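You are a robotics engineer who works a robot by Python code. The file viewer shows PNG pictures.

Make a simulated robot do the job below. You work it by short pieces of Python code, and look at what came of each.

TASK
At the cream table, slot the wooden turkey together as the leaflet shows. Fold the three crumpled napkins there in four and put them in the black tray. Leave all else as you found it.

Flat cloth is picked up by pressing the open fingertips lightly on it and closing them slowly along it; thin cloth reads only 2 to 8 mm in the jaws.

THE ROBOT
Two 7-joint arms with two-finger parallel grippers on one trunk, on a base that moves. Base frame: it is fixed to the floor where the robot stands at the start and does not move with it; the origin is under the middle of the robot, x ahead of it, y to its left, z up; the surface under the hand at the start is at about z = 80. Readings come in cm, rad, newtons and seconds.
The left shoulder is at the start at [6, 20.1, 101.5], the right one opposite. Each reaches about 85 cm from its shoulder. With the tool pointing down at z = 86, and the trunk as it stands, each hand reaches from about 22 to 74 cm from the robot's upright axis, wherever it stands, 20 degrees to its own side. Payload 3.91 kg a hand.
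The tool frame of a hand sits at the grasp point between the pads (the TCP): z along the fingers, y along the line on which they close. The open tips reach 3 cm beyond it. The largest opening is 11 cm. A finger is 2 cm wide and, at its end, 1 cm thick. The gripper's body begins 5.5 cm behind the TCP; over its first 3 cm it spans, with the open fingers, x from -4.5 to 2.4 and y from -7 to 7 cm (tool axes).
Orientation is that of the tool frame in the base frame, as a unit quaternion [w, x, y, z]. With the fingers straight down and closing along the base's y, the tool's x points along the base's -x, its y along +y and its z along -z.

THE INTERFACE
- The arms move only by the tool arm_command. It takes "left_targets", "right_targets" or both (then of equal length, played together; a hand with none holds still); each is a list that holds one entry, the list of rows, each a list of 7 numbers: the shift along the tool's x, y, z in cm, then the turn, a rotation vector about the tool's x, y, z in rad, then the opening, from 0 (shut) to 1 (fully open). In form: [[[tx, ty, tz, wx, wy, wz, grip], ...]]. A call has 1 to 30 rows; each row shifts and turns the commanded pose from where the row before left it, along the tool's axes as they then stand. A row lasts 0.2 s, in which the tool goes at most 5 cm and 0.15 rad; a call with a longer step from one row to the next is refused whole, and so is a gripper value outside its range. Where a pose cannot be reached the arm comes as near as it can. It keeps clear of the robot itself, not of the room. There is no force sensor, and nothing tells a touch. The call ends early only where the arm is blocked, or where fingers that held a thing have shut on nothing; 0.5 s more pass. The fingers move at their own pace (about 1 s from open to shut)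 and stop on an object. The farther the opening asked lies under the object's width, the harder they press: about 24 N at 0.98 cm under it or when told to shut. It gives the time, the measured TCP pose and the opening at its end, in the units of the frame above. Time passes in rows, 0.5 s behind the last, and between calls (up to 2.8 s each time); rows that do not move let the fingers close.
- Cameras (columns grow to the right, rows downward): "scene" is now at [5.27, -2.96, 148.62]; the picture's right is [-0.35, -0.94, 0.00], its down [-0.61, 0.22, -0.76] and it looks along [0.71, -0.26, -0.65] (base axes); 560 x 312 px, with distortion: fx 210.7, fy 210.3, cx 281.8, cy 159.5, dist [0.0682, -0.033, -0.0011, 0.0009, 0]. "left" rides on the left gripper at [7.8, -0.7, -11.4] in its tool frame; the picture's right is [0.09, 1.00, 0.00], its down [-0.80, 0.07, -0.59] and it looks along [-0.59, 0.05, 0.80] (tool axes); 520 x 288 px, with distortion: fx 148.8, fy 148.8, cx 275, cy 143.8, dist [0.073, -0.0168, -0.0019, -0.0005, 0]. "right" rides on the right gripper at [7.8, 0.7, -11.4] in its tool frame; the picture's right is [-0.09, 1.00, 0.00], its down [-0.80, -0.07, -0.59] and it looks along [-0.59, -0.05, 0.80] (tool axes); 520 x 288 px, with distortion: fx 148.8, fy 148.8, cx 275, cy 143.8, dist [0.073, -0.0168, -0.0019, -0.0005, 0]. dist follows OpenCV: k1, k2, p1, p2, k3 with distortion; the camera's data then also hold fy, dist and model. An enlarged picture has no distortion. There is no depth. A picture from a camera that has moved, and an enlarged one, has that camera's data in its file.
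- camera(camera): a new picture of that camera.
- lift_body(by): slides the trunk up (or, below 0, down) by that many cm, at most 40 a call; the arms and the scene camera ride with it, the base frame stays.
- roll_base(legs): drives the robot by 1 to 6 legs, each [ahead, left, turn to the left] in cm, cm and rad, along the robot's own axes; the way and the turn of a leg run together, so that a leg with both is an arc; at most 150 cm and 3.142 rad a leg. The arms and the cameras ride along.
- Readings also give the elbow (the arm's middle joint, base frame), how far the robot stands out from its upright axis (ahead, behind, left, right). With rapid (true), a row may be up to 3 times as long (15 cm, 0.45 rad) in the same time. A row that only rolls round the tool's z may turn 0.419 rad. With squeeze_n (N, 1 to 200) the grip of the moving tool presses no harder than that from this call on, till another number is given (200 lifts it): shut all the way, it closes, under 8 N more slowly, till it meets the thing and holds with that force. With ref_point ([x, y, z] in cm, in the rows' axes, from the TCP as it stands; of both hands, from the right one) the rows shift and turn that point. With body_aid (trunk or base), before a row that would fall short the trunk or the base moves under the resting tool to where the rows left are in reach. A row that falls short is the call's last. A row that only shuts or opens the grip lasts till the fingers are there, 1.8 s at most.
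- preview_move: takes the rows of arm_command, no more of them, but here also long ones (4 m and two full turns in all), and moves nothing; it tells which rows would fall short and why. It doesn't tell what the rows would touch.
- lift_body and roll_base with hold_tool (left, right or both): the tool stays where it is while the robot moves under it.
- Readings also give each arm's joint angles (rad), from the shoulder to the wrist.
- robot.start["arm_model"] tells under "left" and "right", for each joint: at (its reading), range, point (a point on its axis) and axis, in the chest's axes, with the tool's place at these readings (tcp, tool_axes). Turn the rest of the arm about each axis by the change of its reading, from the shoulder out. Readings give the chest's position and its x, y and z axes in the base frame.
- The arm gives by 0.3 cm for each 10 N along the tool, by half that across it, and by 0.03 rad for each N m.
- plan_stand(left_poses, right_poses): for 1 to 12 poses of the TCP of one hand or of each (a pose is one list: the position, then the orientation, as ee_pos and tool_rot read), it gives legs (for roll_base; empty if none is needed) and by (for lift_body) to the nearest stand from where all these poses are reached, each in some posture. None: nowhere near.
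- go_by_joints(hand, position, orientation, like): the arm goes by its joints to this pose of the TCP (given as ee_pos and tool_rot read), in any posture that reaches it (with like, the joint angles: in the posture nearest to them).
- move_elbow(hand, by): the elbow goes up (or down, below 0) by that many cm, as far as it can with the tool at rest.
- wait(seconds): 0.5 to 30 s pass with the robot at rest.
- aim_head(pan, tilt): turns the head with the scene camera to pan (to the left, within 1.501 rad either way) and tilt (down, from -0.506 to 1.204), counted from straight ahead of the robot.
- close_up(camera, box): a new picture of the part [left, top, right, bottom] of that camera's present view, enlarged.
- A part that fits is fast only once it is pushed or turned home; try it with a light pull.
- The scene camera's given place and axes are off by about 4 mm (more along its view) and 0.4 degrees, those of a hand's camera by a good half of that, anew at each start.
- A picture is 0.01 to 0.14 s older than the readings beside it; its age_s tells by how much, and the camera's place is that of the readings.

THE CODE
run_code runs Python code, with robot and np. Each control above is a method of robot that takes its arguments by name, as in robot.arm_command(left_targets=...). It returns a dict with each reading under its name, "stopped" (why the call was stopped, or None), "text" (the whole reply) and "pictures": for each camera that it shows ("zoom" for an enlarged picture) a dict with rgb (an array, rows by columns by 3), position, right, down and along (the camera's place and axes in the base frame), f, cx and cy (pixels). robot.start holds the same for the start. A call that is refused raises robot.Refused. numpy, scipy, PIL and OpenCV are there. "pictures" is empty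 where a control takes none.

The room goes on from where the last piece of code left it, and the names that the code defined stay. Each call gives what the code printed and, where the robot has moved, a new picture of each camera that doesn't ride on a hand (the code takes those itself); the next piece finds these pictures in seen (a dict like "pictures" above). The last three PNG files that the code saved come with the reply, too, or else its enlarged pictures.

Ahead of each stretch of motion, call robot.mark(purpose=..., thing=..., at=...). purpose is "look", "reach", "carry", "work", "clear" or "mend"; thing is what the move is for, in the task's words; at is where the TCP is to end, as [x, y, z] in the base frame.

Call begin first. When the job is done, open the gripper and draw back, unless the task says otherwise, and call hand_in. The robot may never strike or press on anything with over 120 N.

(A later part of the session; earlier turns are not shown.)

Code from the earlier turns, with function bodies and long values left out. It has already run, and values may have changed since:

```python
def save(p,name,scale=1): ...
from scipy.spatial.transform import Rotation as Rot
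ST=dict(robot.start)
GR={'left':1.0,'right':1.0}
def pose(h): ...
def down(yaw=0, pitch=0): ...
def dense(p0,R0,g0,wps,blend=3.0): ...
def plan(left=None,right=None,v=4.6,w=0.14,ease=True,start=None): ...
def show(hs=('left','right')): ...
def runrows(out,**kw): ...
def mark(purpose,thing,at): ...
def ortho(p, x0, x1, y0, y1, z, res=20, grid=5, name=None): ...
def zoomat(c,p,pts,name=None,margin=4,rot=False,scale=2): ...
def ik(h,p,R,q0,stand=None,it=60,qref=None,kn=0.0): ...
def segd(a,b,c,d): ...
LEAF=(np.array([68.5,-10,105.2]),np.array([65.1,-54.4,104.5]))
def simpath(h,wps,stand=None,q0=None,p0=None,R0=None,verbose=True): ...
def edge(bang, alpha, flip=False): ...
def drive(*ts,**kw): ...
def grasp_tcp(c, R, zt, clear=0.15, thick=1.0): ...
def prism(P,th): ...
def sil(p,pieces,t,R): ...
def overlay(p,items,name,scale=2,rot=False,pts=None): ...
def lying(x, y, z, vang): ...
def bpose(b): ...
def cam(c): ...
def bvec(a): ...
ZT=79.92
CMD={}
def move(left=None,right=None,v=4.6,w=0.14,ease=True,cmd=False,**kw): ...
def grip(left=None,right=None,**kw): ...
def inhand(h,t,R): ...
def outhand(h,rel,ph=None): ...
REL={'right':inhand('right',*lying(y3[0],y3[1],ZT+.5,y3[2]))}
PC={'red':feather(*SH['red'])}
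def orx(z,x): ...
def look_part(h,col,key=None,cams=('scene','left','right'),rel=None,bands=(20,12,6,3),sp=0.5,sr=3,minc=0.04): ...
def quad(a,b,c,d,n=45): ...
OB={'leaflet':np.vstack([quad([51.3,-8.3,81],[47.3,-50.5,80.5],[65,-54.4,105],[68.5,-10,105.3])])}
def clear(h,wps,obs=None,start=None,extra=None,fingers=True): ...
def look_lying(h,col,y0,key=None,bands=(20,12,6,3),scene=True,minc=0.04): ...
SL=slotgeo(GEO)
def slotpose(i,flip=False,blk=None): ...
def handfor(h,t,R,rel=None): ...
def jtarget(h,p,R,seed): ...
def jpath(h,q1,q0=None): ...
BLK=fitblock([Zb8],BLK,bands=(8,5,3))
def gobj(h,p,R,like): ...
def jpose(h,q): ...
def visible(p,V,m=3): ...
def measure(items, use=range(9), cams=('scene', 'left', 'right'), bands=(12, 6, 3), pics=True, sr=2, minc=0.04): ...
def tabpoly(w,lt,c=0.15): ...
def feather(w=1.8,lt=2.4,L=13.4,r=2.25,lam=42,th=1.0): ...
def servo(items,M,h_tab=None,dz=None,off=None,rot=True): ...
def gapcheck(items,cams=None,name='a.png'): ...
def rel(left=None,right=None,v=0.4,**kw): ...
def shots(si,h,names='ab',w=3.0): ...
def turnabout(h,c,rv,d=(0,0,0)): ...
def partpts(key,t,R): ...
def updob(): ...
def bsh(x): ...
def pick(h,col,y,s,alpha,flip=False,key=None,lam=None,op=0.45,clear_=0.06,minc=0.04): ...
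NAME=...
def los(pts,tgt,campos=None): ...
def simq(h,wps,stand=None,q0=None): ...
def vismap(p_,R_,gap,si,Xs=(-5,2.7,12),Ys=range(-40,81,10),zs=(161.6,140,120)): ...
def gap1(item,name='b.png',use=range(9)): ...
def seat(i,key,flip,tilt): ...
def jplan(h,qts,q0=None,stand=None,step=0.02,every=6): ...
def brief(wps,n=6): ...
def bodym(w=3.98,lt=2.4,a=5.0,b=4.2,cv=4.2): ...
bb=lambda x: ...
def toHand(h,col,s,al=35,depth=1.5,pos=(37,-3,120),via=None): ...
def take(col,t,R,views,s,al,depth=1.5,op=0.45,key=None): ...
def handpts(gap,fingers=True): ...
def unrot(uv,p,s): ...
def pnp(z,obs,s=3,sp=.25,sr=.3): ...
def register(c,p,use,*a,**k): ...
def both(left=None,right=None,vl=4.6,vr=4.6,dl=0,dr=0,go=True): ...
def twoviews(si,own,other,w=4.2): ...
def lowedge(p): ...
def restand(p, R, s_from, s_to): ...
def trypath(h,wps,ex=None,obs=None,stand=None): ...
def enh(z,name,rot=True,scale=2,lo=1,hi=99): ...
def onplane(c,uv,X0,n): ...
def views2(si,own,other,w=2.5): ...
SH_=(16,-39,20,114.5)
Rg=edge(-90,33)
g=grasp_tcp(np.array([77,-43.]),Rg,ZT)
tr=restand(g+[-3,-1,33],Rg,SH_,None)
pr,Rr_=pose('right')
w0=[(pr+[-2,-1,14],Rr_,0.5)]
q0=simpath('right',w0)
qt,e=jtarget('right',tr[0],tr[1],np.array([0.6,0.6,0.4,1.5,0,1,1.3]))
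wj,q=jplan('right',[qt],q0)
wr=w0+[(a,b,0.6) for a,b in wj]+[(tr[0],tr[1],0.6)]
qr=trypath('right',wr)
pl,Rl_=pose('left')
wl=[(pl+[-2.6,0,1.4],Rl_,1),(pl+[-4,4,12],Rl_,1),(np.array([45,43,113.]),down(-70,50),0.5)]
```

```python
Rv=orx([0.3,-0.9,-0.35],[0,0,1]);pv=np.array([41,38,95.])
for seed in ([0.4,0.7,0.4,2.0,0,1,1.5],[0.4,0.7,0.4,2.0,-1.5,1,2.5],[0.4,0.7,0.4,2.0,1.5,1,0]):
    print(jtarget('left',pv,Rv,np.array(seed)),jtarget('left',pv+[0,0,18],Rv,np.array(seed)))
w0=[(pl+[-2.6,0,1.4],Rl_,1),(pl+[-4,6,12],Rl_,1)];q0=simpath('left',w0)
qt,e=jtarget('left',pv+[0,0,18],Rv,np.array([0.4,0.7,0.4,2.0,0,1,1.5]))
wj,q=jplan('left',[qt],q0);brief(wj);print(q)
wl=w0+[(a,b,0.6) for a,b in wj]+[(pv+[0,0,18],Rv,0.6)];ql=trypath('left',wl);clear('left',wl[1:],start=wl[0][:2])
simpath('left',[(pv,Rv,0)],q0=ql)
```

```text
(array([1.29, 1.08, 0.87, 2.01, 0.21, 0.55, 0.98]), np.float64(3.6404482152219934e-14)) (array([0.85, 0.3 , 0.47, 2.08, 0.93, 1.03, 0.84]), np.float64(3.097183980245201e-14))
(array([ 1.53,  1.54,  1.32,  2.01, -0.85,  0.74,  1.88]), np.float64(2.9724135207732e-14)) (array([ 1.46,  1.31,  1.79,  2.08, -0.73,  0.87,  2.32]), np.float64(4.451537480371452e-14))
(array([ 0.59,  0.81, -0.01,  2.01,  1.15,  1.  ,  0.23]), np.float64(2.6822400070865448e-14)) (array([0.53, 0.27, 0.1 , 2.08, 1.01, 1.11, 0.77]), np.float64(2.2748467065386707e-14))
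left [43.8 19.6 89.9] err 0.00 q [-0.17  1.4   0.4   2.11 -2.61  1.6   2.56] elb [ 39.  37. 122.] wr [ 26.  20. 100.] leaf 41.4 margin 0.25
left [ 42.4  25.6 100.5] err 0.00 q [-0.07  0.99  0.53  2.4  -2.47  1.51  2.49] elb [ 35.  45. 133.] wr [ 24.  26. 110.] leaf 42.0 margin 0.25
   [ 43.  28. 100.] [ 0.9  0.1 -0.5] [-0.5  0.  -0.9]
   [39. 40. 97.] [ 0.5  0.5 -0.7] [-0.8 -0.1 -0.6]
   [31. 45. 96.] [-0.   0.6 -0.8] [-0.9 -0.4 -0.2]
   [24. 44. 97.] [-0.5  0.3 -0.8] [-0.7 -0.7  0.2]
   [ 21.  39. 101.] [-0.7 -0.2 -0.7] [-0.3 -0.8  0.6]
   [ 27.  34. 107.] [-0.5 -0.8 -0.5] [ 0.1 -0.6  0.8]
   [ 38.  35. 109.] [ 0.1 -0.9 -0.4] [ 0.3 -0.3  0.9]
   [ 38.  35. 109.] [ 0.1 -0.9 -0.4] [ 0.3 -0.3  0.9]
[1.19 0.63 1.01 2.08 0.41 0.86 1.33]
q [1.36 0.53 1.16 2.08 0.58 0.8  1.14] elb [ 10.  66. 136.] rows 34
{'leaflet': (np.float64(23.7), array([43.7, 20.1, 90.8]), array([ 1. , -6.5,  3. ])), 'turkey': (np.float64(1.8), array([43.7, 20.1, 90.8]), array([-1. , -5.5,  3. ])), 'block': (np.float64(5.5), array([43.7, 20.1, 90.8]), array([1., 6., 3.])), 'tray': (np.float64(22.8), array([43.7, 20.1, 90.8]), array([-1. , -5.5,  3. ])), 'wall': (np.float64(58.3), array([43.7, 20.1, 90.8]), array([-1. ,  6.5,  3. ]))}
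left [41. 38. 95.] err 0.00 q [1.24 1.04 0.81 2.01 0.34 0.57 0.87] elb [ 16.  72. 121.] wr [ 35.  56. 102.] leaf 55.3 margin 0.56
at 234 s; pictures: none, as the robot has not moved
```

```python
w0=[(pl+[-2.6,0,1.4],Rl_,1),(pl+[-4,10,20],Rl_,1)];q0=simpath('left',w0)
qt,e=jtarget('left',pv+[0,2,18],Rv,np.array([0.7,0.3,0.3,2.0,0.9,1,0.8]));print(qt)
for qa in ([[0.4,0.4,0.5,2.2,-2.0,0.4,2.3],[0.6,0.3,0.4,2.1,0.3,0.4,0.9]],[[0.4,0.3,0.5,2.1,-1.6,0.35,2.1]]):
    wj,q=jplan('left',qa+[qt],q0);brief(wj,8);print(q)
    wl=w0+[(a,b,0.6) for a,b in wj]+[(pv+[0,2,18],Rv,0.6)];ql=trypath('left',wl);clear('left',wl[1:],start=wl[0][:2])
    simpath('left',[(pv,Rv,0)],q0=ql)
```

```text
left [43.8 19.6 89.9] err 0.00 q [-0.17  1.4   0.4   2.11 -2.61  1.6   2.56] elb [ 39.  37. 122.] wr [ 26.  20. 100.] leaf 41.4 margin 0.25
left [ 42.4  29.6 108.5] err 0.00 q [ 0.07  0.57  0.69  2.48 -2.29  1.22  2.33] elb [ 25.  51. 141.] wr [ 24.  30. 118.] leaf 41.9 margin 0.17
[0.75 0.29 0.29 2.04 0.93 1.12 0.81]
   [ 43.  31. 107.] [ 0.8  0.  -0.5] [-0.5 -0.  -0.8]
   [ 46.  35. 105.] [ 0.7 -0.  -0.7] [-0.7 -0.3 -0.7]
   [ 48.  40. 104.] [ 0.6 -0.1 -0.8] [-0.7 -0.6 -0.5]
   [ 46.  42. 102.] [ 0.5 -0.1 -0.9] [-0.7 -0.7 -0.3]
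   [ 43.  42. 101.] [ 0.4 -0.1 -0.9] [-0.6 -0.8 -0.1]
   [ 41.  41. 101.] [ 0.2 -0.3 -0.9] [-0.5 -0.9  0.1]
   [ 40.  37. 101.] [ 0.1 -0.6 -0.8] [-0.2 -0.8  0.5]
   [ 33.  37. 103.] [-0.2 -0.7 -0.6] [ 0.1 -0.7  0.7]
   [ 34.  34. 106.] [-0.2 -0.9 -0.3] [ 0.4 -0.4  0.8]
   [ 34.  34. 106.] [-0.2 -0.9 -0.3] [ 0.4 -0.4  0.8]
[1.18 0.88 1.05 2.04 0.12 1.03 1.66]
q [1.51 0.71 1.37 2.04 0.27 0.78 1.4 ] elb [  8.  70. 131.] rows 33
{'leaflet': (np.float64(23.6), array([43.8, 20. , 90.8]), array([ 1. , -6.5,  3. ])), 'turkey': (np.float64(1.8), array([43.8, 20. , 90.8]), array([-1. , -5.5,  3. ])), 'block': (np.float64(5.5), array([43.8, 20. , 90.8]), array([1., 6., 3.])), 'tray': (np.float64(22.8), array([43.8, 20. , 90.8]), array([-1. , -5.5,  3. ])), 'wall': (np.float64(52.5), array([ 48.6,  38.9, 104.6]), array([-1. , -4.3,  3. ]))}
left [41. 38. 95.] err 0.00 q [1.34 1.14 0.96 2.01 0.02 0.54 1.14] elb [ 14.  73. 118.] wr [ 35.  56. 102.] leaf 56.0 margin 0.58
   [ 43.  31. 108.] [ 0.8  0.  -0.5] [-0.5 -0.  -0.8]
   [ 45.  35. 106.] [ 0.7  0.1 -0.7] [-0.6 -0.2 -0.7]
   [ 47.  37. 106.] [ 0.7  0.  -0.8] [-0.7 -0.5 -0.6]
   [ 50.  40. 109.] [ 0.7 -0.1 -0.7] [-0.6 -0.7 -0.5]
   [ 49.  44. 107.] [ 0.6 -0.  -0.8] [-0.5 -0.8 -0.3]
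   [ 45.  46. 104.] [ 0.4  0.  -0.9] [-0.4 -0.9 -0.2]
   [ 41.  46. 102.] [ 0.2 -0.1 -1. ] [-0.3 -0.9  0. ]
   [ 37.  45. 102.] [-0.  -0.3 -1. ] [-0.2 -0.9  0.3]
   [ 34.  42. 103.] [-0.2 -0.5 -0.8] [-0.1 -0.8  0.5]
   [ 33.  38. 106.] [-0.2 -0.8 -0.6] [ 0.1 -0.6  0.8]
   [ 36.  35. 107.] [-0.1 -0.9 -0.4] [ 0.3 -0.4  0.9]
   [ 36.  35. 107.] [-0.1 -0.9 -0.4] [ 0.3 -0.4  0.9]
[1.18 0.74 0.99 2.04 0.25 0.97 1.49]
q [1.45 0.59 1.24 2.04 0.45 0.83 1.23] elb [  9.  68. 135.] rows 32
{'leaflet': (np.float64(23.6), array([43.8, 20. , 90.8]), array([ 1. , -6.5,  3. ])), 'turkey': (np.float64(1.8), array([43.8, 20. , 90.8]), array([-1. , -5.5,  3. ])), 'block': (np.float64(5.5), array([43.8, 20. , 90.8]), array([1., 6., 3.])), 'tray': (np.float64(22.8), array([43.8, 20. , 90.8]), array([-1. , -5.5,  3. ])), 'wall': (np.float64(49.8), array([ 50.7,  41.6, 109. ]), array([-1. , -4.3,  3. ]))}
left [41. 38. 95.] err 0.00 q [1.28 1.08 0.87 2.01 0.21 0.55 0.98] elb [ 15.  73. 120.] wr [ 35.  56. 102.] leaf 56.0 margin 0.58
at 234 s; pictures: none, as the robot has not moved
```

```python
def go2(wl=None,wr=None,v=4.9,w=0.148):
    A={}
    for h,wp in(('left',wl),('right',wr)):
        if wp: A[h]=plan(**{h:wp},v=v,w=w)[h]
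    n=max(len(a) for a in A.values())
    for h in A: A[h]+=[[0.]*6+[A[h][-1][6]]]*(n-len(A[h]))
    r=robot.preview_move(**{h+'_targets':[a[:30]] for h,a in A.items()});print(n,r['text'])
    if 'every row' not in r['text']: return None
    for h,wp in(('left',wl),('right',wr)):
        if wp: P,Rs,G=dense(*pose(h),GR[h],wp);CMD[h]=(P[-1],Rs[-1])
    return runrows(A)
mark('clear',NAME['body'],pv+[0,2,18])
r=go2(wl,wr);show()
if r and not r['stopped']:
    sc=cam('scene');Xs,Vs=register('scene',sc,[8]);z=zoomat('scene',sc,[[43,2,83],[57,38,101],[43,38,83]],'a.png')
```

```text
31 every row is in reach
left p [ 41.05  40.07 112.98] z [ 0.3  -0.89 -0.35] y [-0.95 -0.32  0.  ] gap 6.58 q [1.466, 0.574, 1.243, 2.047, 0.471, 0.834, 1.216] elb [  8.78  67.29 135.  ]
right p [ 51.86  -6.27 116.33] z [ 0.19  0.51 -0.84] y [ 0.94 -0.35  0.  ] gap 6.54 q [0.447, 0.408, 0.342, 1.433, 0.096, 1.162, 1.705] elb [ 17.55 -16.14 141.8 ]
scene reg [ 0.    0.   -0.01 -0.01  0.    0.  ] 58 0.03
at 243 s; pictures: scene, a.png
```

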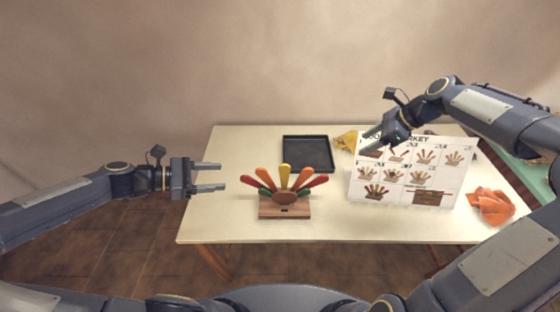

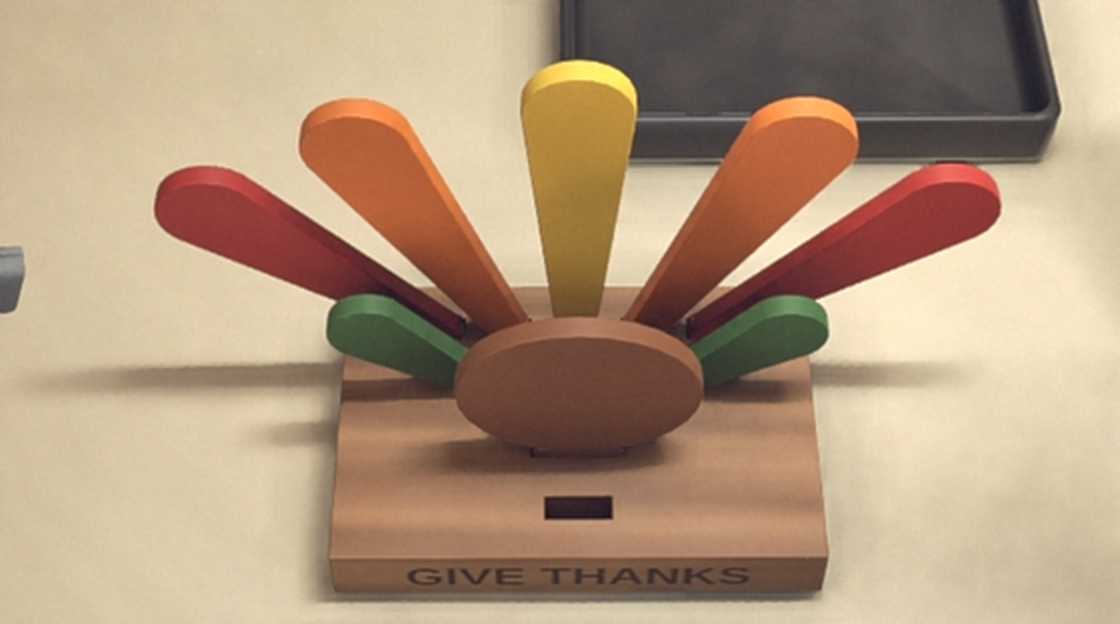

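```python
mark('reach',NAME['head'],g+[-3,-1,33]);drive((16,-39,20));show();print(ST['stands out'])
pr_=cam('right');save(pr_,'a.png',2)
zh=zoomat('right',pr_,[[72,-31,80],[83,-52,80],[72,-52,80],[83,-31,80]],'b.png')
ortho(zh,68,88,-54,-28,ZT+1,res=35,grid=2,name='c.png');
```

```text
base [ 15.85 -40.2 ] 19.0 None
left p [ 47.53  -8.07 112.99] z [ 0.59 -0.73 -0.35] y [-0.78 -0.63  0.  ] gap 6.58 q [1.466, 0.574, 1.243, 2.047, 0.471, 0.834, 1.216] elb [  7.74   6.42 135.  ]
right p [ 73.73 -47.71 116.25] z [ 0.    0.55 -0.84] y [ 1. -0.  0.] gap 6.54 q [0.447, 0.407, 0.342, 1.436, 0.096, 1.161, 1.705] elb [ 44.92 -68.79 141.8 ]
[57.0, 29.0, 54.0, 43.0]
at 246 s; pictures: scene, a.png, b.png, c.png
```

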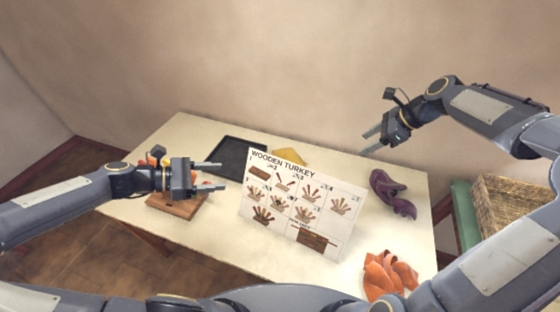

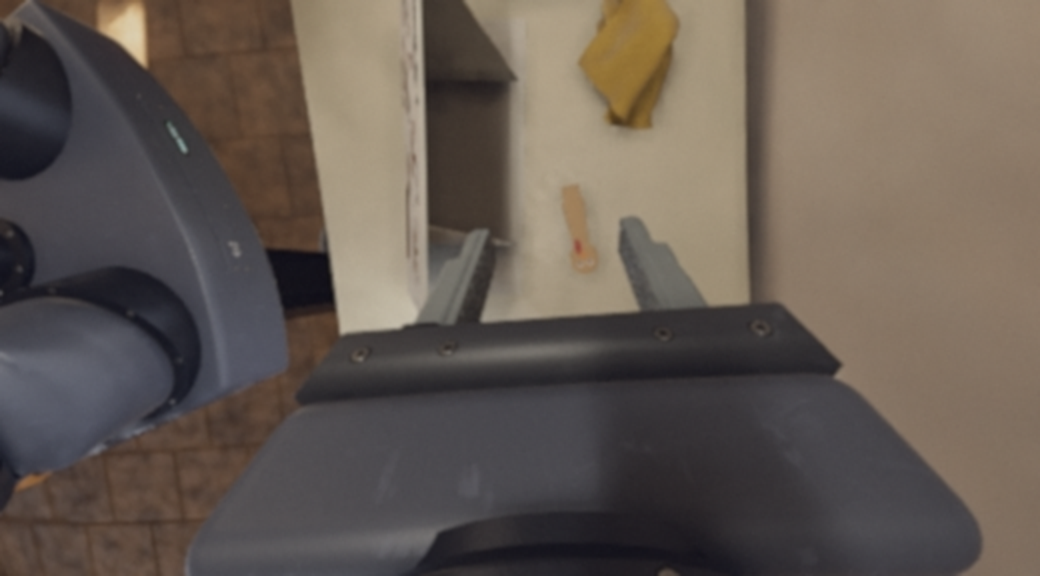

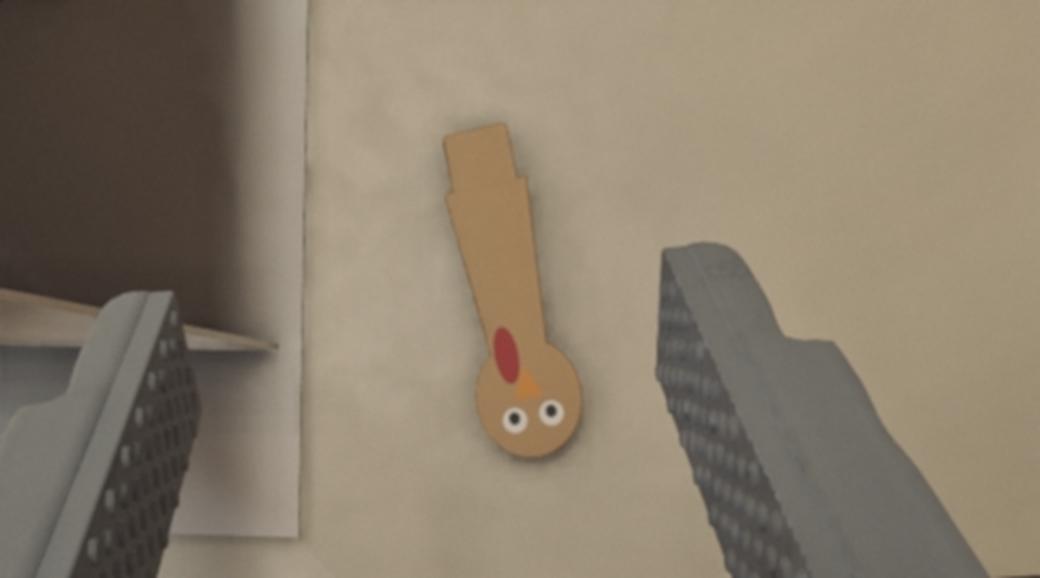

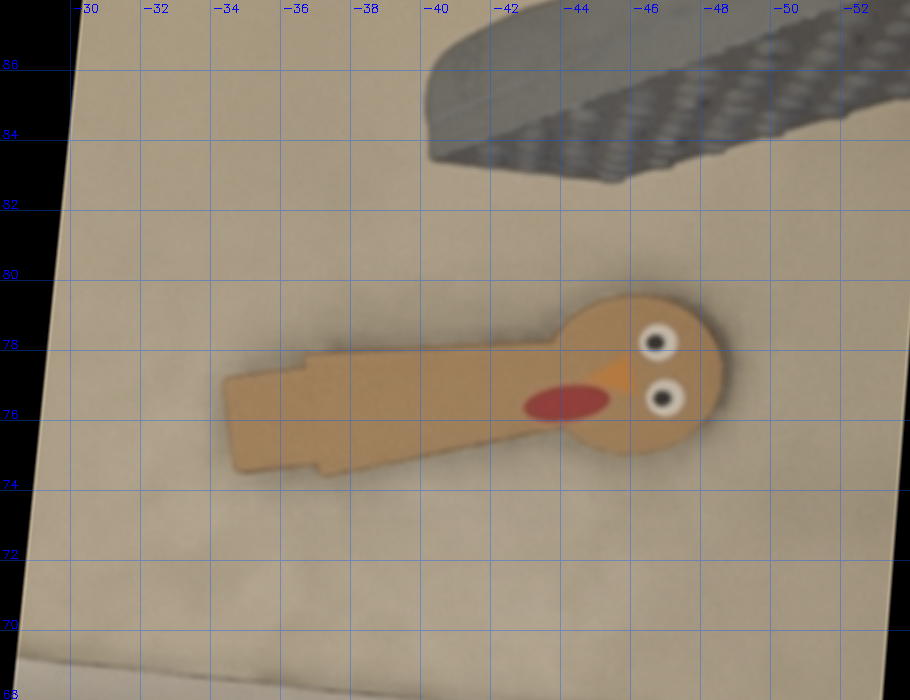

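```python
def mkhead(tw=2.76,tl=2.38,nb=1.73,nt=1.2,ns=7.2,c=9.17,a=2.28,b=2.65):
    th=np.linspace(0,2*np.pi,40,endpoint=False);w=tw/2
    return [prism(np.array([[-w,-tl+.15],[-w+.15,-tl],[w-.15,-tl],[w,-tl+.15],[w,.3],[-w,.3]]),1.0),prism(np.array([[-nb,0],[nb,0],[nt,ns],[-nt,ns]]),1.0),prism(np.c_[a*np.cos(th),c+b*np.sin(th)],1.0)]
PC['head']=mkhead()
yh=np.array([76.15,-36.9,-82.8]);overlay(zh,[sil(zh,PC['head'],*lying(yh[0],yh[1],ZT+.5,yh[2]))],'c.png')
Rg=edge(yh[2],33);g=grasp_tcp(yh[:2]+8.7*bvec(yh[2]),Rg,ZT,clear=0.06);print(g)
wr=[(g+[1,-1,22],Rg,0.6),(g+[0,0,4],Rg,0.6)]
simpath('right',wr+[(g,Rg,0)]);clear('right',wr+[(g,Rg,0.6)])
mark('reach',NAME['head'],g);move(right=wr,v=4);show(['right'])
yh1=look_lying('right','tan',yh,'head',scene=False,bands=(10,6,3),minc=0.02);print(yh1)
sc=cam('scene');zoomat('scene',sc,[[62,-45,100],[80,-75,125],[80,-45,100],[62,-75,125]],'b.png')
```

```text
[ 77.44 -47.09  83.04]
right [ 78.4 -48.1 105. ] err 0.00 q [0.49 0.72 0.32 1.28 0.03 1.11 1.5 ] elb [ 53. -68. 135.] wr [ 80. -59. 122.] leaf 12.0 margin 0.87
right [ 77.4 -47.1  87. ] err 0.00 q [ 0.56  1.04  0.29  1.3  -0.01  0.8   1.35] elb [ 58. -69. 125.] wr [ 79. -58. 104.] leaf 11.8 margin 0.99
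right [ 77.4 -47.1  83. ] err 0.00 q [ 0.58  1.14  0.28  1.25 -0.02  0.76  1.31] elb [ 59. -68. 122.] wr [ 79. -58. 100.] leaf 10.6 margin 0.92
{'leaflet': (np.float64(6.7), array([ 75.9, -47.9, 111. ]), array([-1. , -4.3,  3. ])), 'turkey': (np.float64(50.6), array([ 77.7, -47.3,  91.6]), array([ 1. , -4.3,  3. ])), 'block': (np.float64(56.3), array([ 77.4, -47.1,  85.9]), array([ 1. , -4.3,  3. ])), 'tray': (np.float64(38.1), array([ 77.4, -47.1,  83. ]), array([1. , 4.3, 3. ])), 'wall': (np.float64(20.2), array([ 78.4, -48.1, 104.8]), array([-2.4,  5.8, -8.5]))}
right p [ 77.42 -47.06  87.1 ] z [-0.07  0.54 -0.84] y [ 0.99  0.12 -0.  ] gap 6.54 q [0.553, 1.033, 0.272, 1.312, 0.014, 0.792, 1.34] elb [ 58.22 -68.51 125.6 ]
fit [ 76.14 -36.93 -82.59] [(193, 0.4)]
[ 76.14 -36.93 -82.59]
at 249 s; pictures: scene, c.png, a.png, b.png
```

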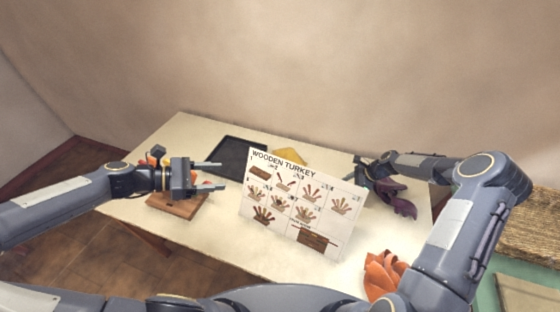

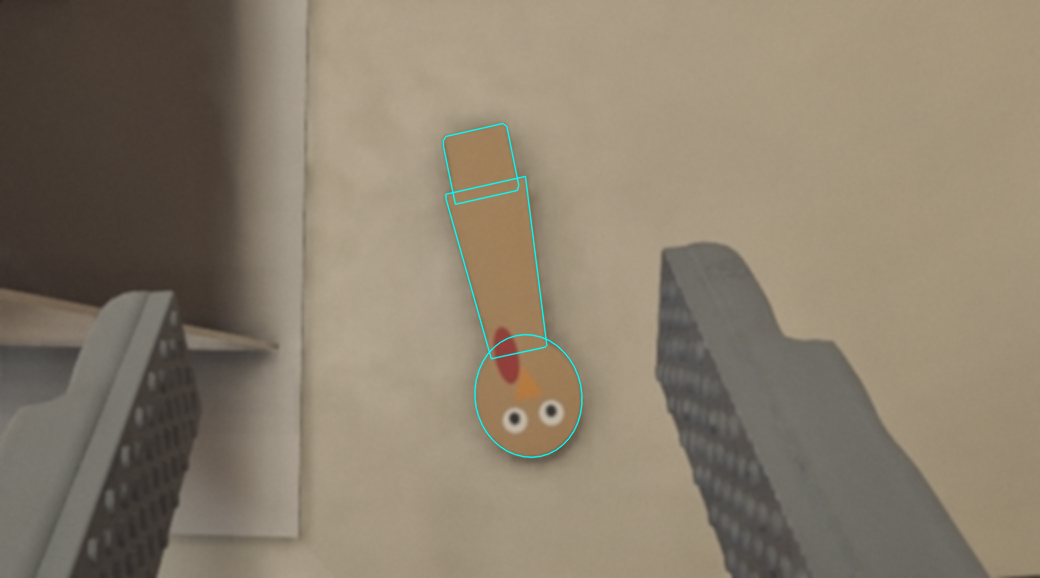

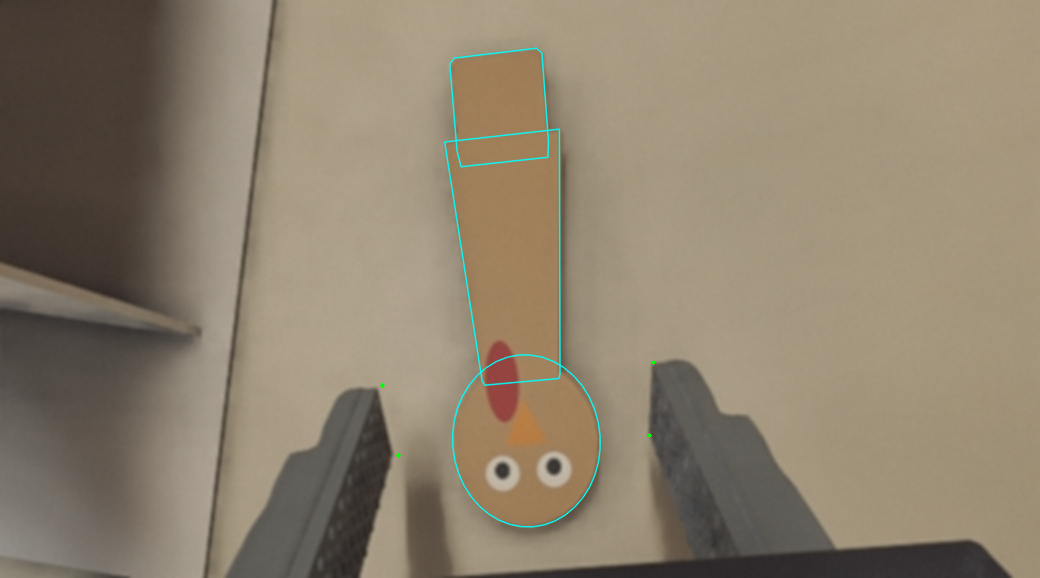

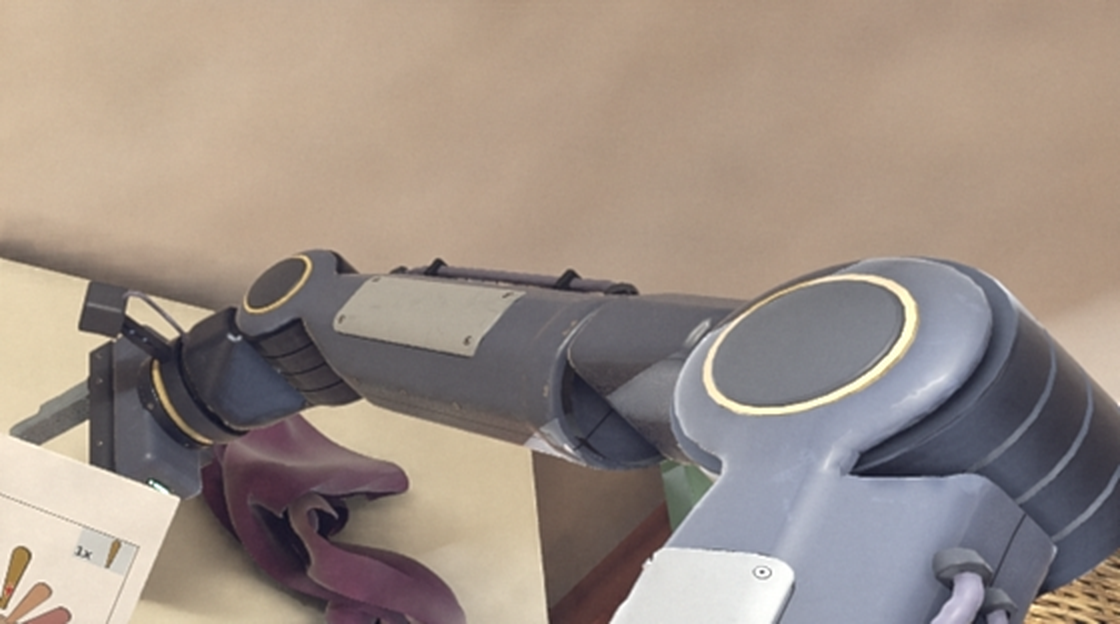

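```python
y1,g,Rg=pick('right','tan',yh1,8.7,33,key='head',lam=0,op=0.56,minc=0.02)
HH=handfor('right',*slotpose(8));print(HH[0],HH[1].as_matrix())
```

```text
fit [ 76.16 -36.95 -82.83] [(203, 0.42)]
right p [ 77.44 -47.21  83.1 ] z [-0.06  0.54 -0.84] y [0.99 0.12 0.01] gap 6.16 q [0.574, 1.124, 0.265, 1.267, 0.012, 0.75, 1.293] elb [ 59.17 -68.45 122.6 ]
gaps 6.58 4.48
fit [ 76.23 -36.88 -83.9 ] [(194, 0.47)]
[43.29 19.83 93.41] [[-0.54  0.    0.84]
 [-0.02  1.   -0.01]
 [-0.84 -0.02 -0.54]]
at 251 s; pictures: scene, a.png
```

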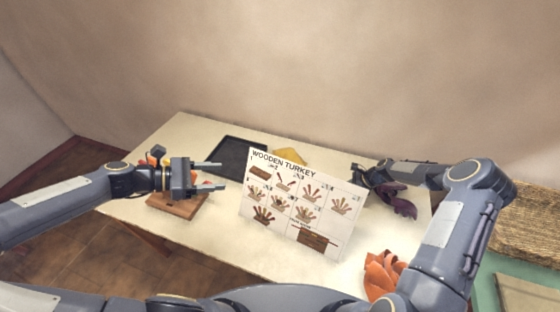

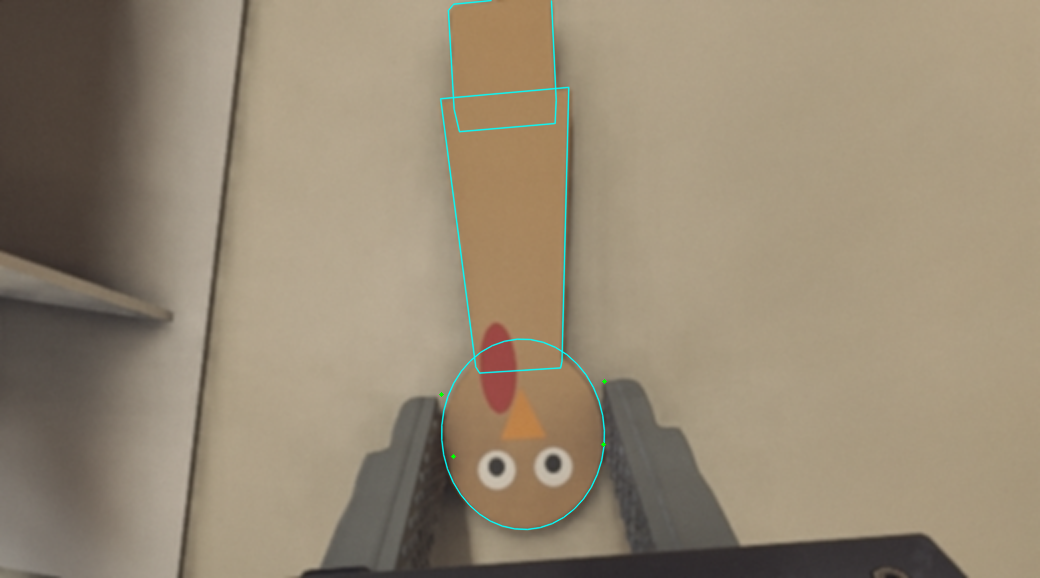

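```python
p,R=pose('right');ex=REL['right'][1].apply(partpts('head',np.zeros(3),Rot.identity()))+REL['right'][0]
wr=[(p+[0,0,3],R,0),(p+[1,-1,22],R,0),(p+[-3,-1,34],R,0)];q1=simpath('right',wr);clear('right',wr,extra=ex,obs={'l':OB['leaflet']})
for SI2 in ((-2,30,0,114.5),(-2,20,0,114.5),(-2,36,0,114.5)):
    p1,R1=restand(wr[-1][0],R,None,SI2)
    qt,e=jtarget('right',restand(HH[0]+[-1,-6,19],HH[1],SI2,None)[0],restand(HH[0],HH[1],SI2,None)[1],np.array([0.5,0.4,0.4,2.2,0.2,-0.7,-0.2]))
    wj,q=jplan('right',[qt],q1,stand=SI2);print(SI2,qt,q);brief(wj,4)
    w2=[(a,b,0) for a,b in wj]+[(HH[0]+[-1,0,10],HH[1],0),(HH[0]+[0,0,3.3],HH[1],0)]
    q=simpath('right',w2,stand=SI2,q0=q1,verbose=False);simpath('right',[(HH[0],HH[1],0)],stand=SI2,q0=q)
    clear('right',w2[:-1],extra=ex,start=(p1,R1))
    simpath('left',[(pv,Rv,0)],stand=SI2)
```

```text
right [ 77.4 -47.2  86.1] err 0.00 q [0.56 1.06 0.26 1.3  0.02 0.78 1.32] elb [ 59. -68. 125.] wr [ 79. -58. 103.] leaf 11.5 margin 1.00
right [ 78.4 -48.2 105.1] err 0.00 q [0.47 0.71 0.29 1.28 0.05 1.11 1.48] elb [ 53. -68. 135.] wr [ 80. -59. 122.] leaf 12.8 margin 0.90
right [ 74.4 -48.2 117.1] err 0.00 q [0.43 0.47 0.32 1.31 0.09 1.3  1.6 ] elb [ 47. -68. 141.] wr [ 76. -59. 134.] leaf 12.3 margin 0.71
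{'l': (np.float64(7.1), array([ 78.1, -47.8,  98.5]), array([ 2.4, -5.8, -5.5]))}
(-2, 30, 0, 114.5) [ 0.15  0.18  0.51  2.42  0.97 -0.68 -1.04] [-0.2   0.17  0.14  2.41  0.92 -0.63 -0.96]
   [ 51.   5. 117.] [ 0.2  0.5 -0.8] [0.1 0.8 0.6]
   [ 53.  16. 118.] [ 0.5  0.6 -0.6] [-0.6  0.7  0.3]
   [ 49.  23. 118.] [ 0.7  0.5 -0.4] [-0.7  0.5 -0.5]
   [ 46.  19. 116.] [ 0.9  0.3 -0.4] [-0.5  0.3 -0.8]
   [ 42.  14. 112.] [ 0.8 -0.  -0.5] [-0.5 -0.  -0.8]
right [43.3 19.8 93.4] err 0.00 q [-0.18  1.02  0.1   2.32  0.46 -1.25 -0.42] elb [ 32.   9. 133.] wr [ 26.  20. 105.] leaf 40.8 margin 0.34
{'leaflet': (np.float64(21.5), array([ 51.1,   4. , 117.1]), array([-2.4,  5.8, -5.5])), 'turkey': (np.float64(3.0), array([ 42.3,  19.8, 103.4]), array([7.6, 1.5, 8.7])), 'block': (np.float64(7.6), array([ 42.3,  19.8, 103.4]), array([9. , 0.1, 9.6])), 'tray': (np.float64(24.2), array([ 42.3,  19.8, 103.4]), array([9. , 0.1, 9.6])), 'wall': (np.float64(48.2), array([ 52.7,  10.1, 117.5]), array([-2.4,  5.8, -5.5]))}
left [41. 38. 95.] err 0.00 q [1.03 1.21 0.88 2.05 0.3  0.25 0.98] elb [ 20.  80. 117.] wr [ 35.  56. 102.] leaf 56.3 margin 0.54
(-2, 20, 0, 114.5) [-0.12  0.45  0.63  2.29  1.2  -1.04 -1.06] [-0.58  0.43  0.1   2.29  1.2  -0.84 -0.95]
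   [ 52.  -5. 117.] [ 0.2  0.6 -0.8] [0.1 0.8 0.6]
   [ 55.  12. 120.] [ 0.5  0.7 -0.5] [-0.6  0.7  0.4]
   [ 51.  22. 122.] [ 0.7  0.6 -0.3] [-0.7  0.7 -0.3]
   [ 48.  20. 119.] [ 0.9  0.4 -0.3] [-0.4  0.5 -0.7]
   [ 43.  15. 111.] [ 0.8  0.  -0.5] [-0.5 -0.  -0.8]
   [ 42.  15. 111.] [ 0.8 -0.  -0.6] [-0.6 -0.  -0.8]
right [43.3 19.8 93.4] err 0.00 q [-0.58  1.12  0.04  2.13  0.8  -1.14 -0.37] elb [ 30.  10. 134.] wr [ 26.  20. 105.] leaf 40.8 margin 0.52
{'leaflet': (np.float64(17.8), array([ 52. ,  -4. , 117.2]), array([-1.5,  2. ,  2.8])), 'turkey': (np.float64(3.0), array([ 42.3,  19.8, 103.4]), array([7.6, 1.5, 8.7])), 'block': (np.float64(7.6), array([ 42.3,  19.8, 103.4]), array([9. , 0.1, 9.6])), 'tray': (np.float64(24.2), array([ 42.3,  19.8, 103.4]), array([9. , 0.1, 9.6])), 'wall': (np.float64(46.4), array([ 55.3,  11.8, 119.9]), array([-1.7,  1.9,  2.7]))}
left [41. 38. 95.] err 0.00 q [1.21 1.08 0.86 1.94 0.23 0.58 1.  ] elb [ 15.  72. 120.] wr [ 35.  56. 102.] leaf 56.3 margin 0.60
(-2, 36, 0, 114.5) [ 0.35  0.06  0.43  2.43  0.68 -0.46 -0.92] [ 0.15  0.06  0.22  2.42  0.65 -0.45 -0.88]
   [ 51.  10. 117.] [ 0.2  0.5 -0.8] [0.1 0.8 0.6]
   [ 52.  17. 117.] [ 0.4  0.5 -0.7] [-0.5  0.8  0.3]
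   [ 49.  20. 115.] [ 0.7  0.4 -0.6] [-0.7  0.6 -0.4]
   [ 46.  18. 115.] [ 0.8  0.2 -0.5] [-0.5  0.2 -0.8]
   [ 42.  14. 112.] [ 0.8 -0.  -0.5] [-0.5 -0.  -0.8]
   [ 42.  14. 112.] [ 0.8 -0.  -0.5] [-0.5 -0.  -0.8]
right [43.3 19.8 93.4] err 0.00 q [ 0.14  0.95  0.17  2.37  0.25 -1.24 -0.54] elb [ 31.   6. 132.] wr [ 26.  20. 105.] leaf 40.8 margin 0.28
{'leaflet': (np.float64(24.3), array([ 51. ,   9.8, 117. ]), array([-2.4,  5.8, -5.5])), 'turkey': (np.float64(3.0), array([ 42.3,  19.8, 103.4]), array([7.6, 1.5, 8.7])), 'block': (np.float64(7.6), array([ 42.3,  19.8, 103.4]), array([9. , 0.1, 9.6])), 'tray': (np.float64(24.2), array([ 42.3,  19.8, 103.4]), array([9. , 0.1, 9.6])), 'wall': (np.float64(49.0), array([ 51. ,   9.8, 117. ]), array([ 2.4,  5.8, -5.5]))}
left [41. 38. 95.] err 0.00 q [0.9  1.31 0.9  2.07 0.32 0.06 0.98] elb [ 24.  83. 114.] wr [ 35.  56. 102.] leaf 56.3 margin 0.50
at 251 s; pictures: none, as the robot has not moved
```

```python
mark('carry',NAME['head'],wr[-1][0]);move(right=wr);show(['right'])
# the pose is a good one for a look at the napkins
NP={};NP['sc0']=cam('scene');NP['r0']=cam('right')
zoomat('scene',NP['sc0'],[[38,-55,80],[60,-78,85],[38,-78,80],[60,-55,85]],'a.png')
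zoomat('right',NP['r0'],[[78,-5,80],[98,-30,85],[78,-30,80],[98,-5,85]],'b.png')
zoomat('scene',NP['sc0'],[[76,-55,80],[100,-78,85],[76,-78,80],[100,-55,85]],'c.png')
if ST['right_finger_gap']>4:
    mark('carry',NAME['head'],[50,6,117]);drive((-2,32,0));show()
```

```text
right p [ 74.46 -48.06 117.12] z [-0.07  0.54 -0.84] y [0.99 0.13 0.  ] gap 4.48 q [0.431, 0.464, 0.335, 1.312, 0.08, 1.3, 1.602] elb [ 46.57 -68.32 140.8 ]
base [-0.71 31.34] -0.7 None
left p [ 39.74  51.09 112.98] z [ 0.3  -0.89 -0.35] y [-0.95 -0.33  0.  ] gap 6.58 q [1.466, 0.574, 1.243, 2.047, 0.471, 0.834, 1.216] elb [  7.3   78.25 135.  ]
right p [ 51.39   4.03 117.01] z [ 0.12  0.53 -0.84] y [ 0.98 -0.22  0.  ] gap 4.48 q [0.433, 0.464, 0.335, 1.316, 0.08, 1.299, 1.6] elb [ 18.21  -5.38 140.8 ]
at 258 s; pictures: scene, a.png, b.png, c.png
```

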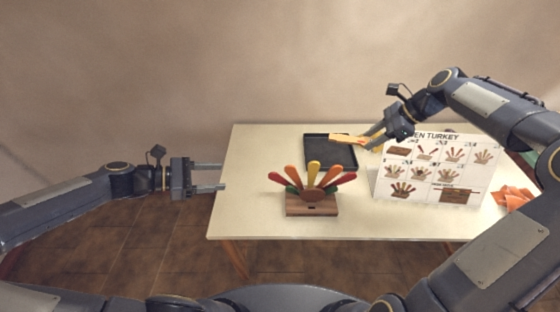

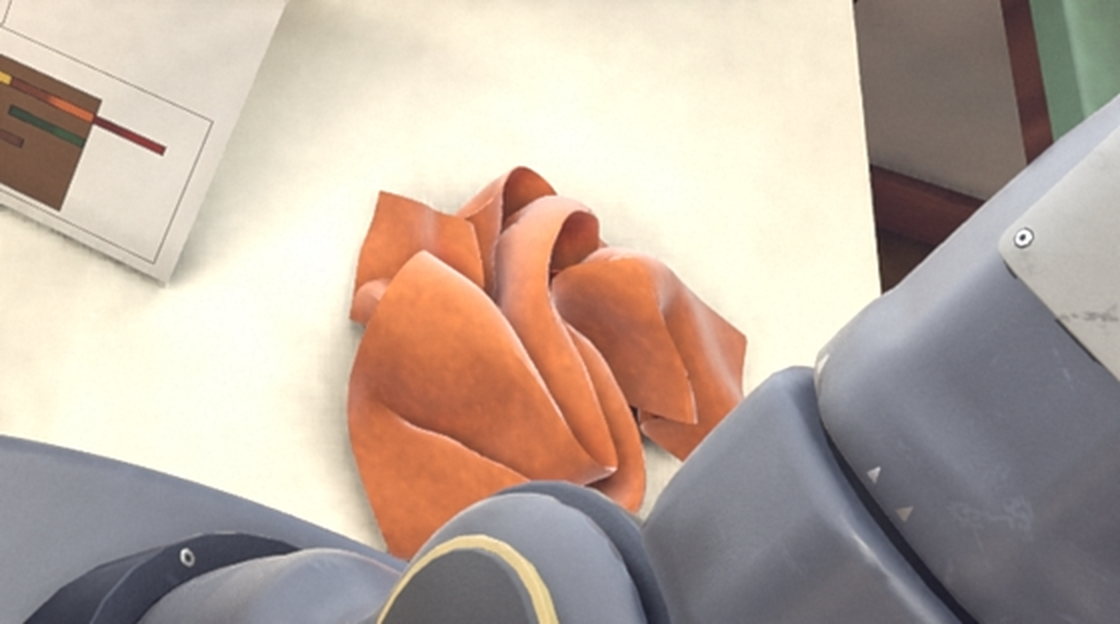

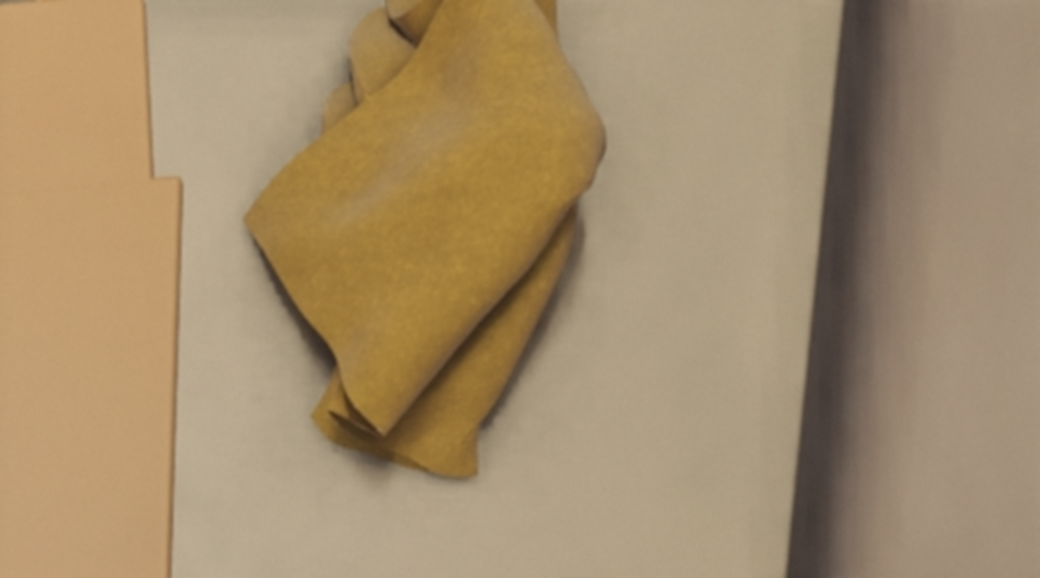

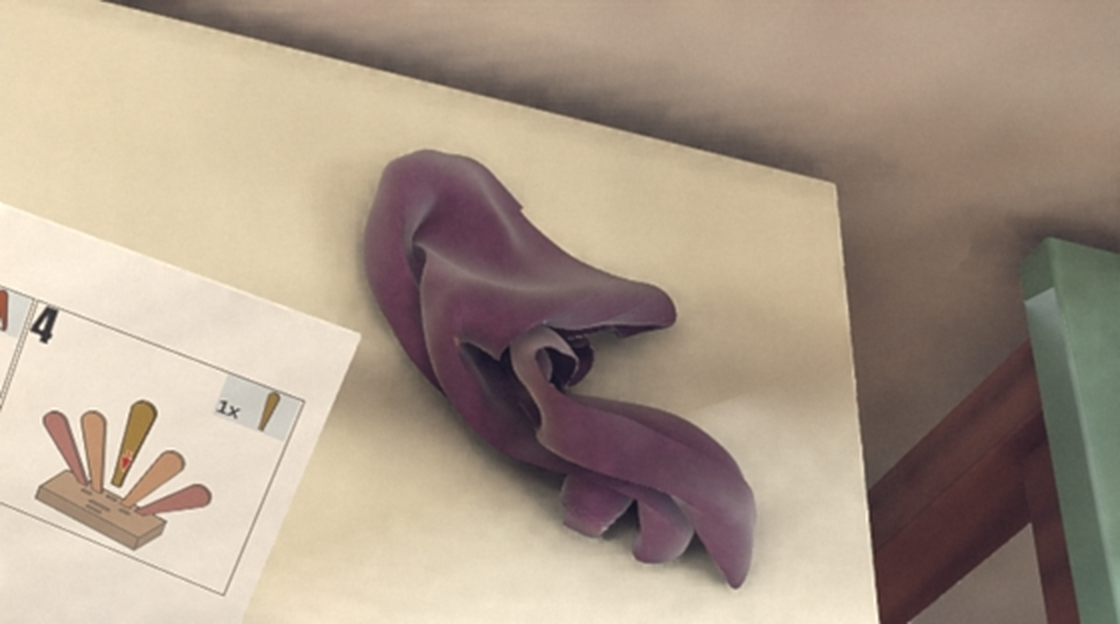

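```python
sc=cam('scene');Xs,Vs=register('scene',sc,[8]);
z=zoomat('scene',sc,[[43,9,83],[52,30,90],[43,30,83]]);Bc=np.array([[-11.5,-10.6,0],[-11.5,10.6,0]]);overlay(z,[sil(z,SL,*bpose(BLK))],'c.png')
t_,R_,views=look_part('right','tan','head',cams=('scene','right'),bands=(8,5,3),sp=.2,sr=2,minc=0.02)
print(inhand('right',t_,R_)[0],REL['right'][0])
qt,e=jtarget('right',HH[0]+[-1,-5,19],HH[1],np.array([0.5,0.4,0.4,2.2,0.2,-0.7,-0.2]))
wj,q=jplan('right',[qt]);brief(wj,4)
w2=[(a,b,0) for a,b in wj]+[(HH[0]+[-1,0,10],HH[1],0),(HH[0]+[0,0,3.6],HH[1],0)]
trypath('right',w2);clear('right',w2,extra=ex)
wl=[(np.array([41,38,95.]),Rv,0.6)];simpath('left',wl);clear('left',wl)
```

```text
scene reg [-0.    0.01 -0.01 -0.01  0.    0.  ] 57 0.24
fit [ 0.04 -0.02  0.09 -0.73  0.45  0.11] [(122, 0.39), (156, 0.28)]
[7.28 0.13 7.8 ] [7.24 0.09 7.88]
   [ 52.   6. 117.] [ 0.2  0.5 -0.8] [0.1 0.8 0.6]
   [ 54.  17. 118.] [ 0.5  0.6 -0.6] [-0.6  0.7  0.3]
   [ 49.  24. 118.] [ 0.7  0.5 -0.4] [-0.7  0.5 -0.5]
   [ 46.  20. 116.] [ 0.9  0.3 -0.4] [-0.5  0.3 -0.8]
   [ 42.  15. 112.] [ 0.8 -0.  -0.5] [-0.5 -0.  -0.8]
q [-0.16  0.88  0.15  2.4   0.5  -1.21 -0.47] elb [ 31.   7. 136.] rows 25
{'leaflet': (np.float64(21.4), array([ 51.7,   4.7, 117.1]), array([-2.4,  5.8, -5.5])), 'turkey': (np.float64(2.0), array([43.3, 19.8, 97. ]), array([ 2.1, -0.1,  5.2])), 'block': (np.float64(1.2), array([43.3, 19.8, 97. ]), array([9. , 0.1, 9.6])), 'tray': (np.float64(22.1), array([43.3, 19.8, 97. ]), array([9. , 0.1, 9.6])), 'wall': (np.float64(47.5), array([ 53.3,  10.2, 117.6]), array([-2.4,  5.8, -5.5]))}
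left [41. 38. 95.] err 0.00 q [1.05 1.23 0.89 2.11 0.3  0.18 0.95] elb [ 22.  81. 116.] wr [ 35.  56. 102.] leaf 56.3 margin 0.50
{'leaflet': (np.float64(46.2), array([41., 38., 95.]), array([1. , 4.3, 3. ])), 'turkey': (np.float64(8.4), array([41., 38., 95.]), array([ 1. , -4.3,  3. ])), 'block': (np.float64(11.9), array([41., 38., 95.]), array([-1. , -3.3,  3. ])), 'tray': (np.float64(30.2), array([41., 38., 95.]), array([-1. , -4.3,  3. ])), 'wall': (np.float64(59.1), array([41., 38., 95.]), array([ 1. , -4.3,  3. ]))}
at 258 s; pictures: c.png, a.png, b.png
```

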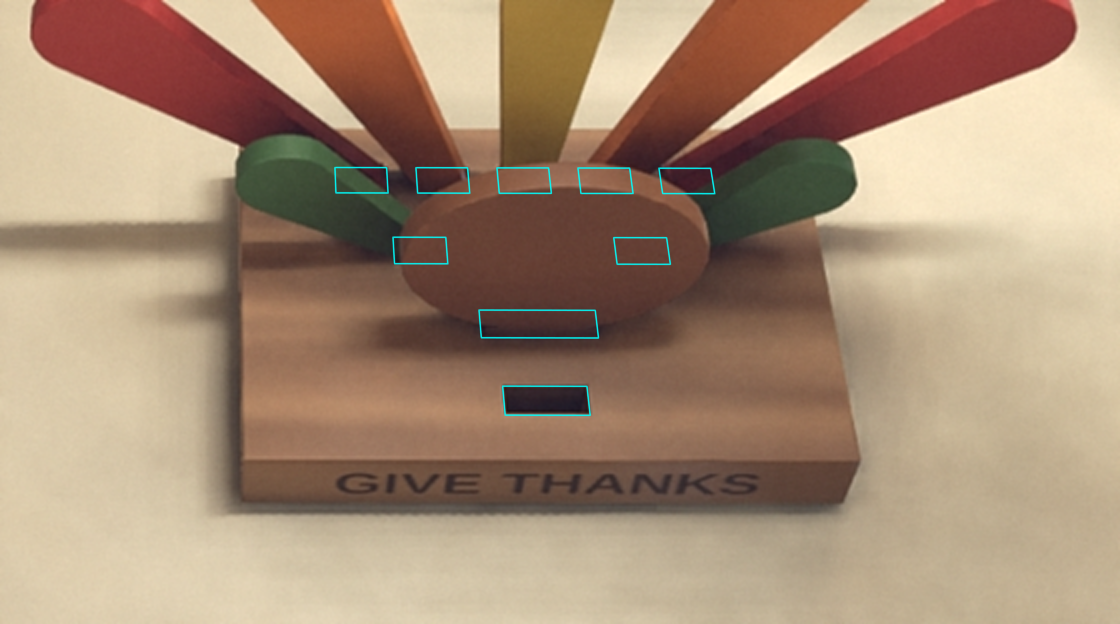

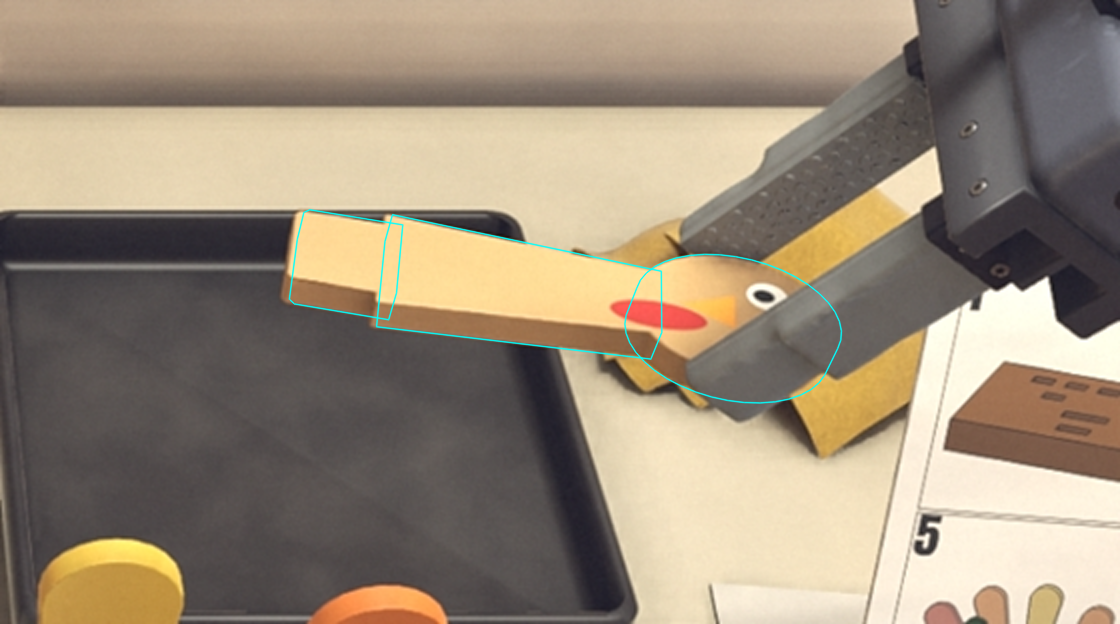

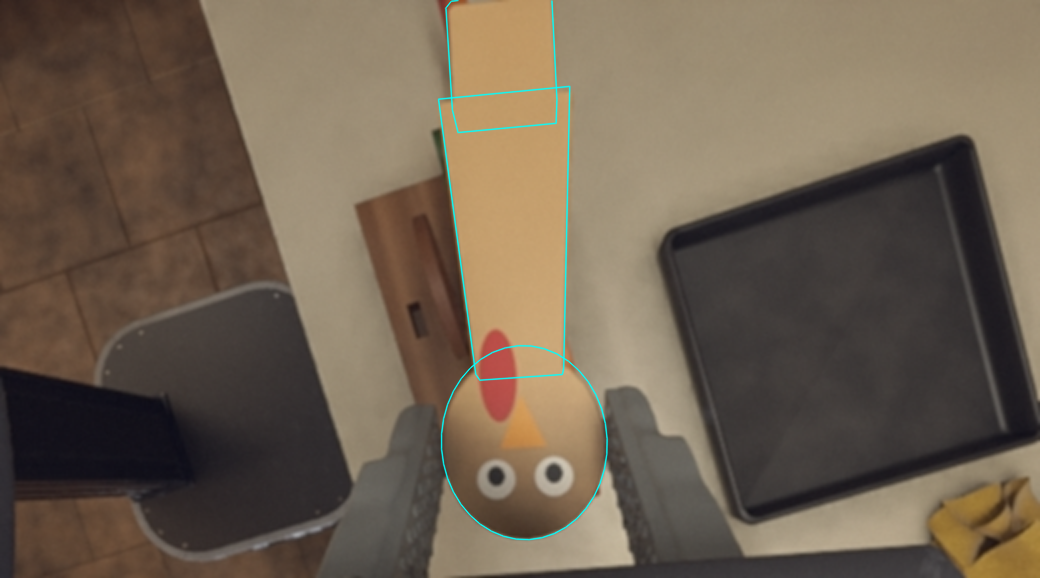

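```python
REL['right']=inhand('right',t_,R_);HH=handfor('right',*slotpose(8))
w2=[(a,b,0) for a,b in wj]+[(HH[0]+[-1,0,10],HH[1],0),(HH[0]+[0,0,3.5],HH[1],0)]
mark('carry',NAME['head'],HH[0]);r=go2([(np.array([41,37,95.]),Rv,0.6)],w2,v=4.2,w=0.14);show()
ts=slotpose(8)[0];t_,R_=outhand('right',REL['right']);Z={}
for c,n in(('left','a.png'),('scene','b.png'),('right','c.png')):
    pc_=cam(c);Z[c]=z=zoomat(c,pc_,[ts+[-1.5,3,0],ts+[-1.5,-3,0],ts+[4,3,4],ts+[4,-3,4]],margin=2)
    overlay(z,[sil(z,PC['head'],t_,R_),sil(z,SL,*bpose(BLK))],n,rot=c=='right')
```

```text
26 every row is in reach
left p [40.99 37.07 95.04] z [ 0.29 -0.89 -0.34] y [-0.95 -0.32  0.  ] gap 6.58 q [1.019, 1.241, 0.888, 2.101, 0.346, 0.161, 0.925] elb [ 22.17  80.47 115.6 ]
right p [43.21 19.88 96.88] z [ 0.85 -0.01 -0.53] y [ 0.01  1.   -0.02] gap 4.48 q [-0.206, 0.892, 0.094, 2.395, 0.485, -1.213, -0.421] elb [ 30.32   8.57 136.4 ]
at 263 s; pictures: scene, a.png, b.png, c.png
```

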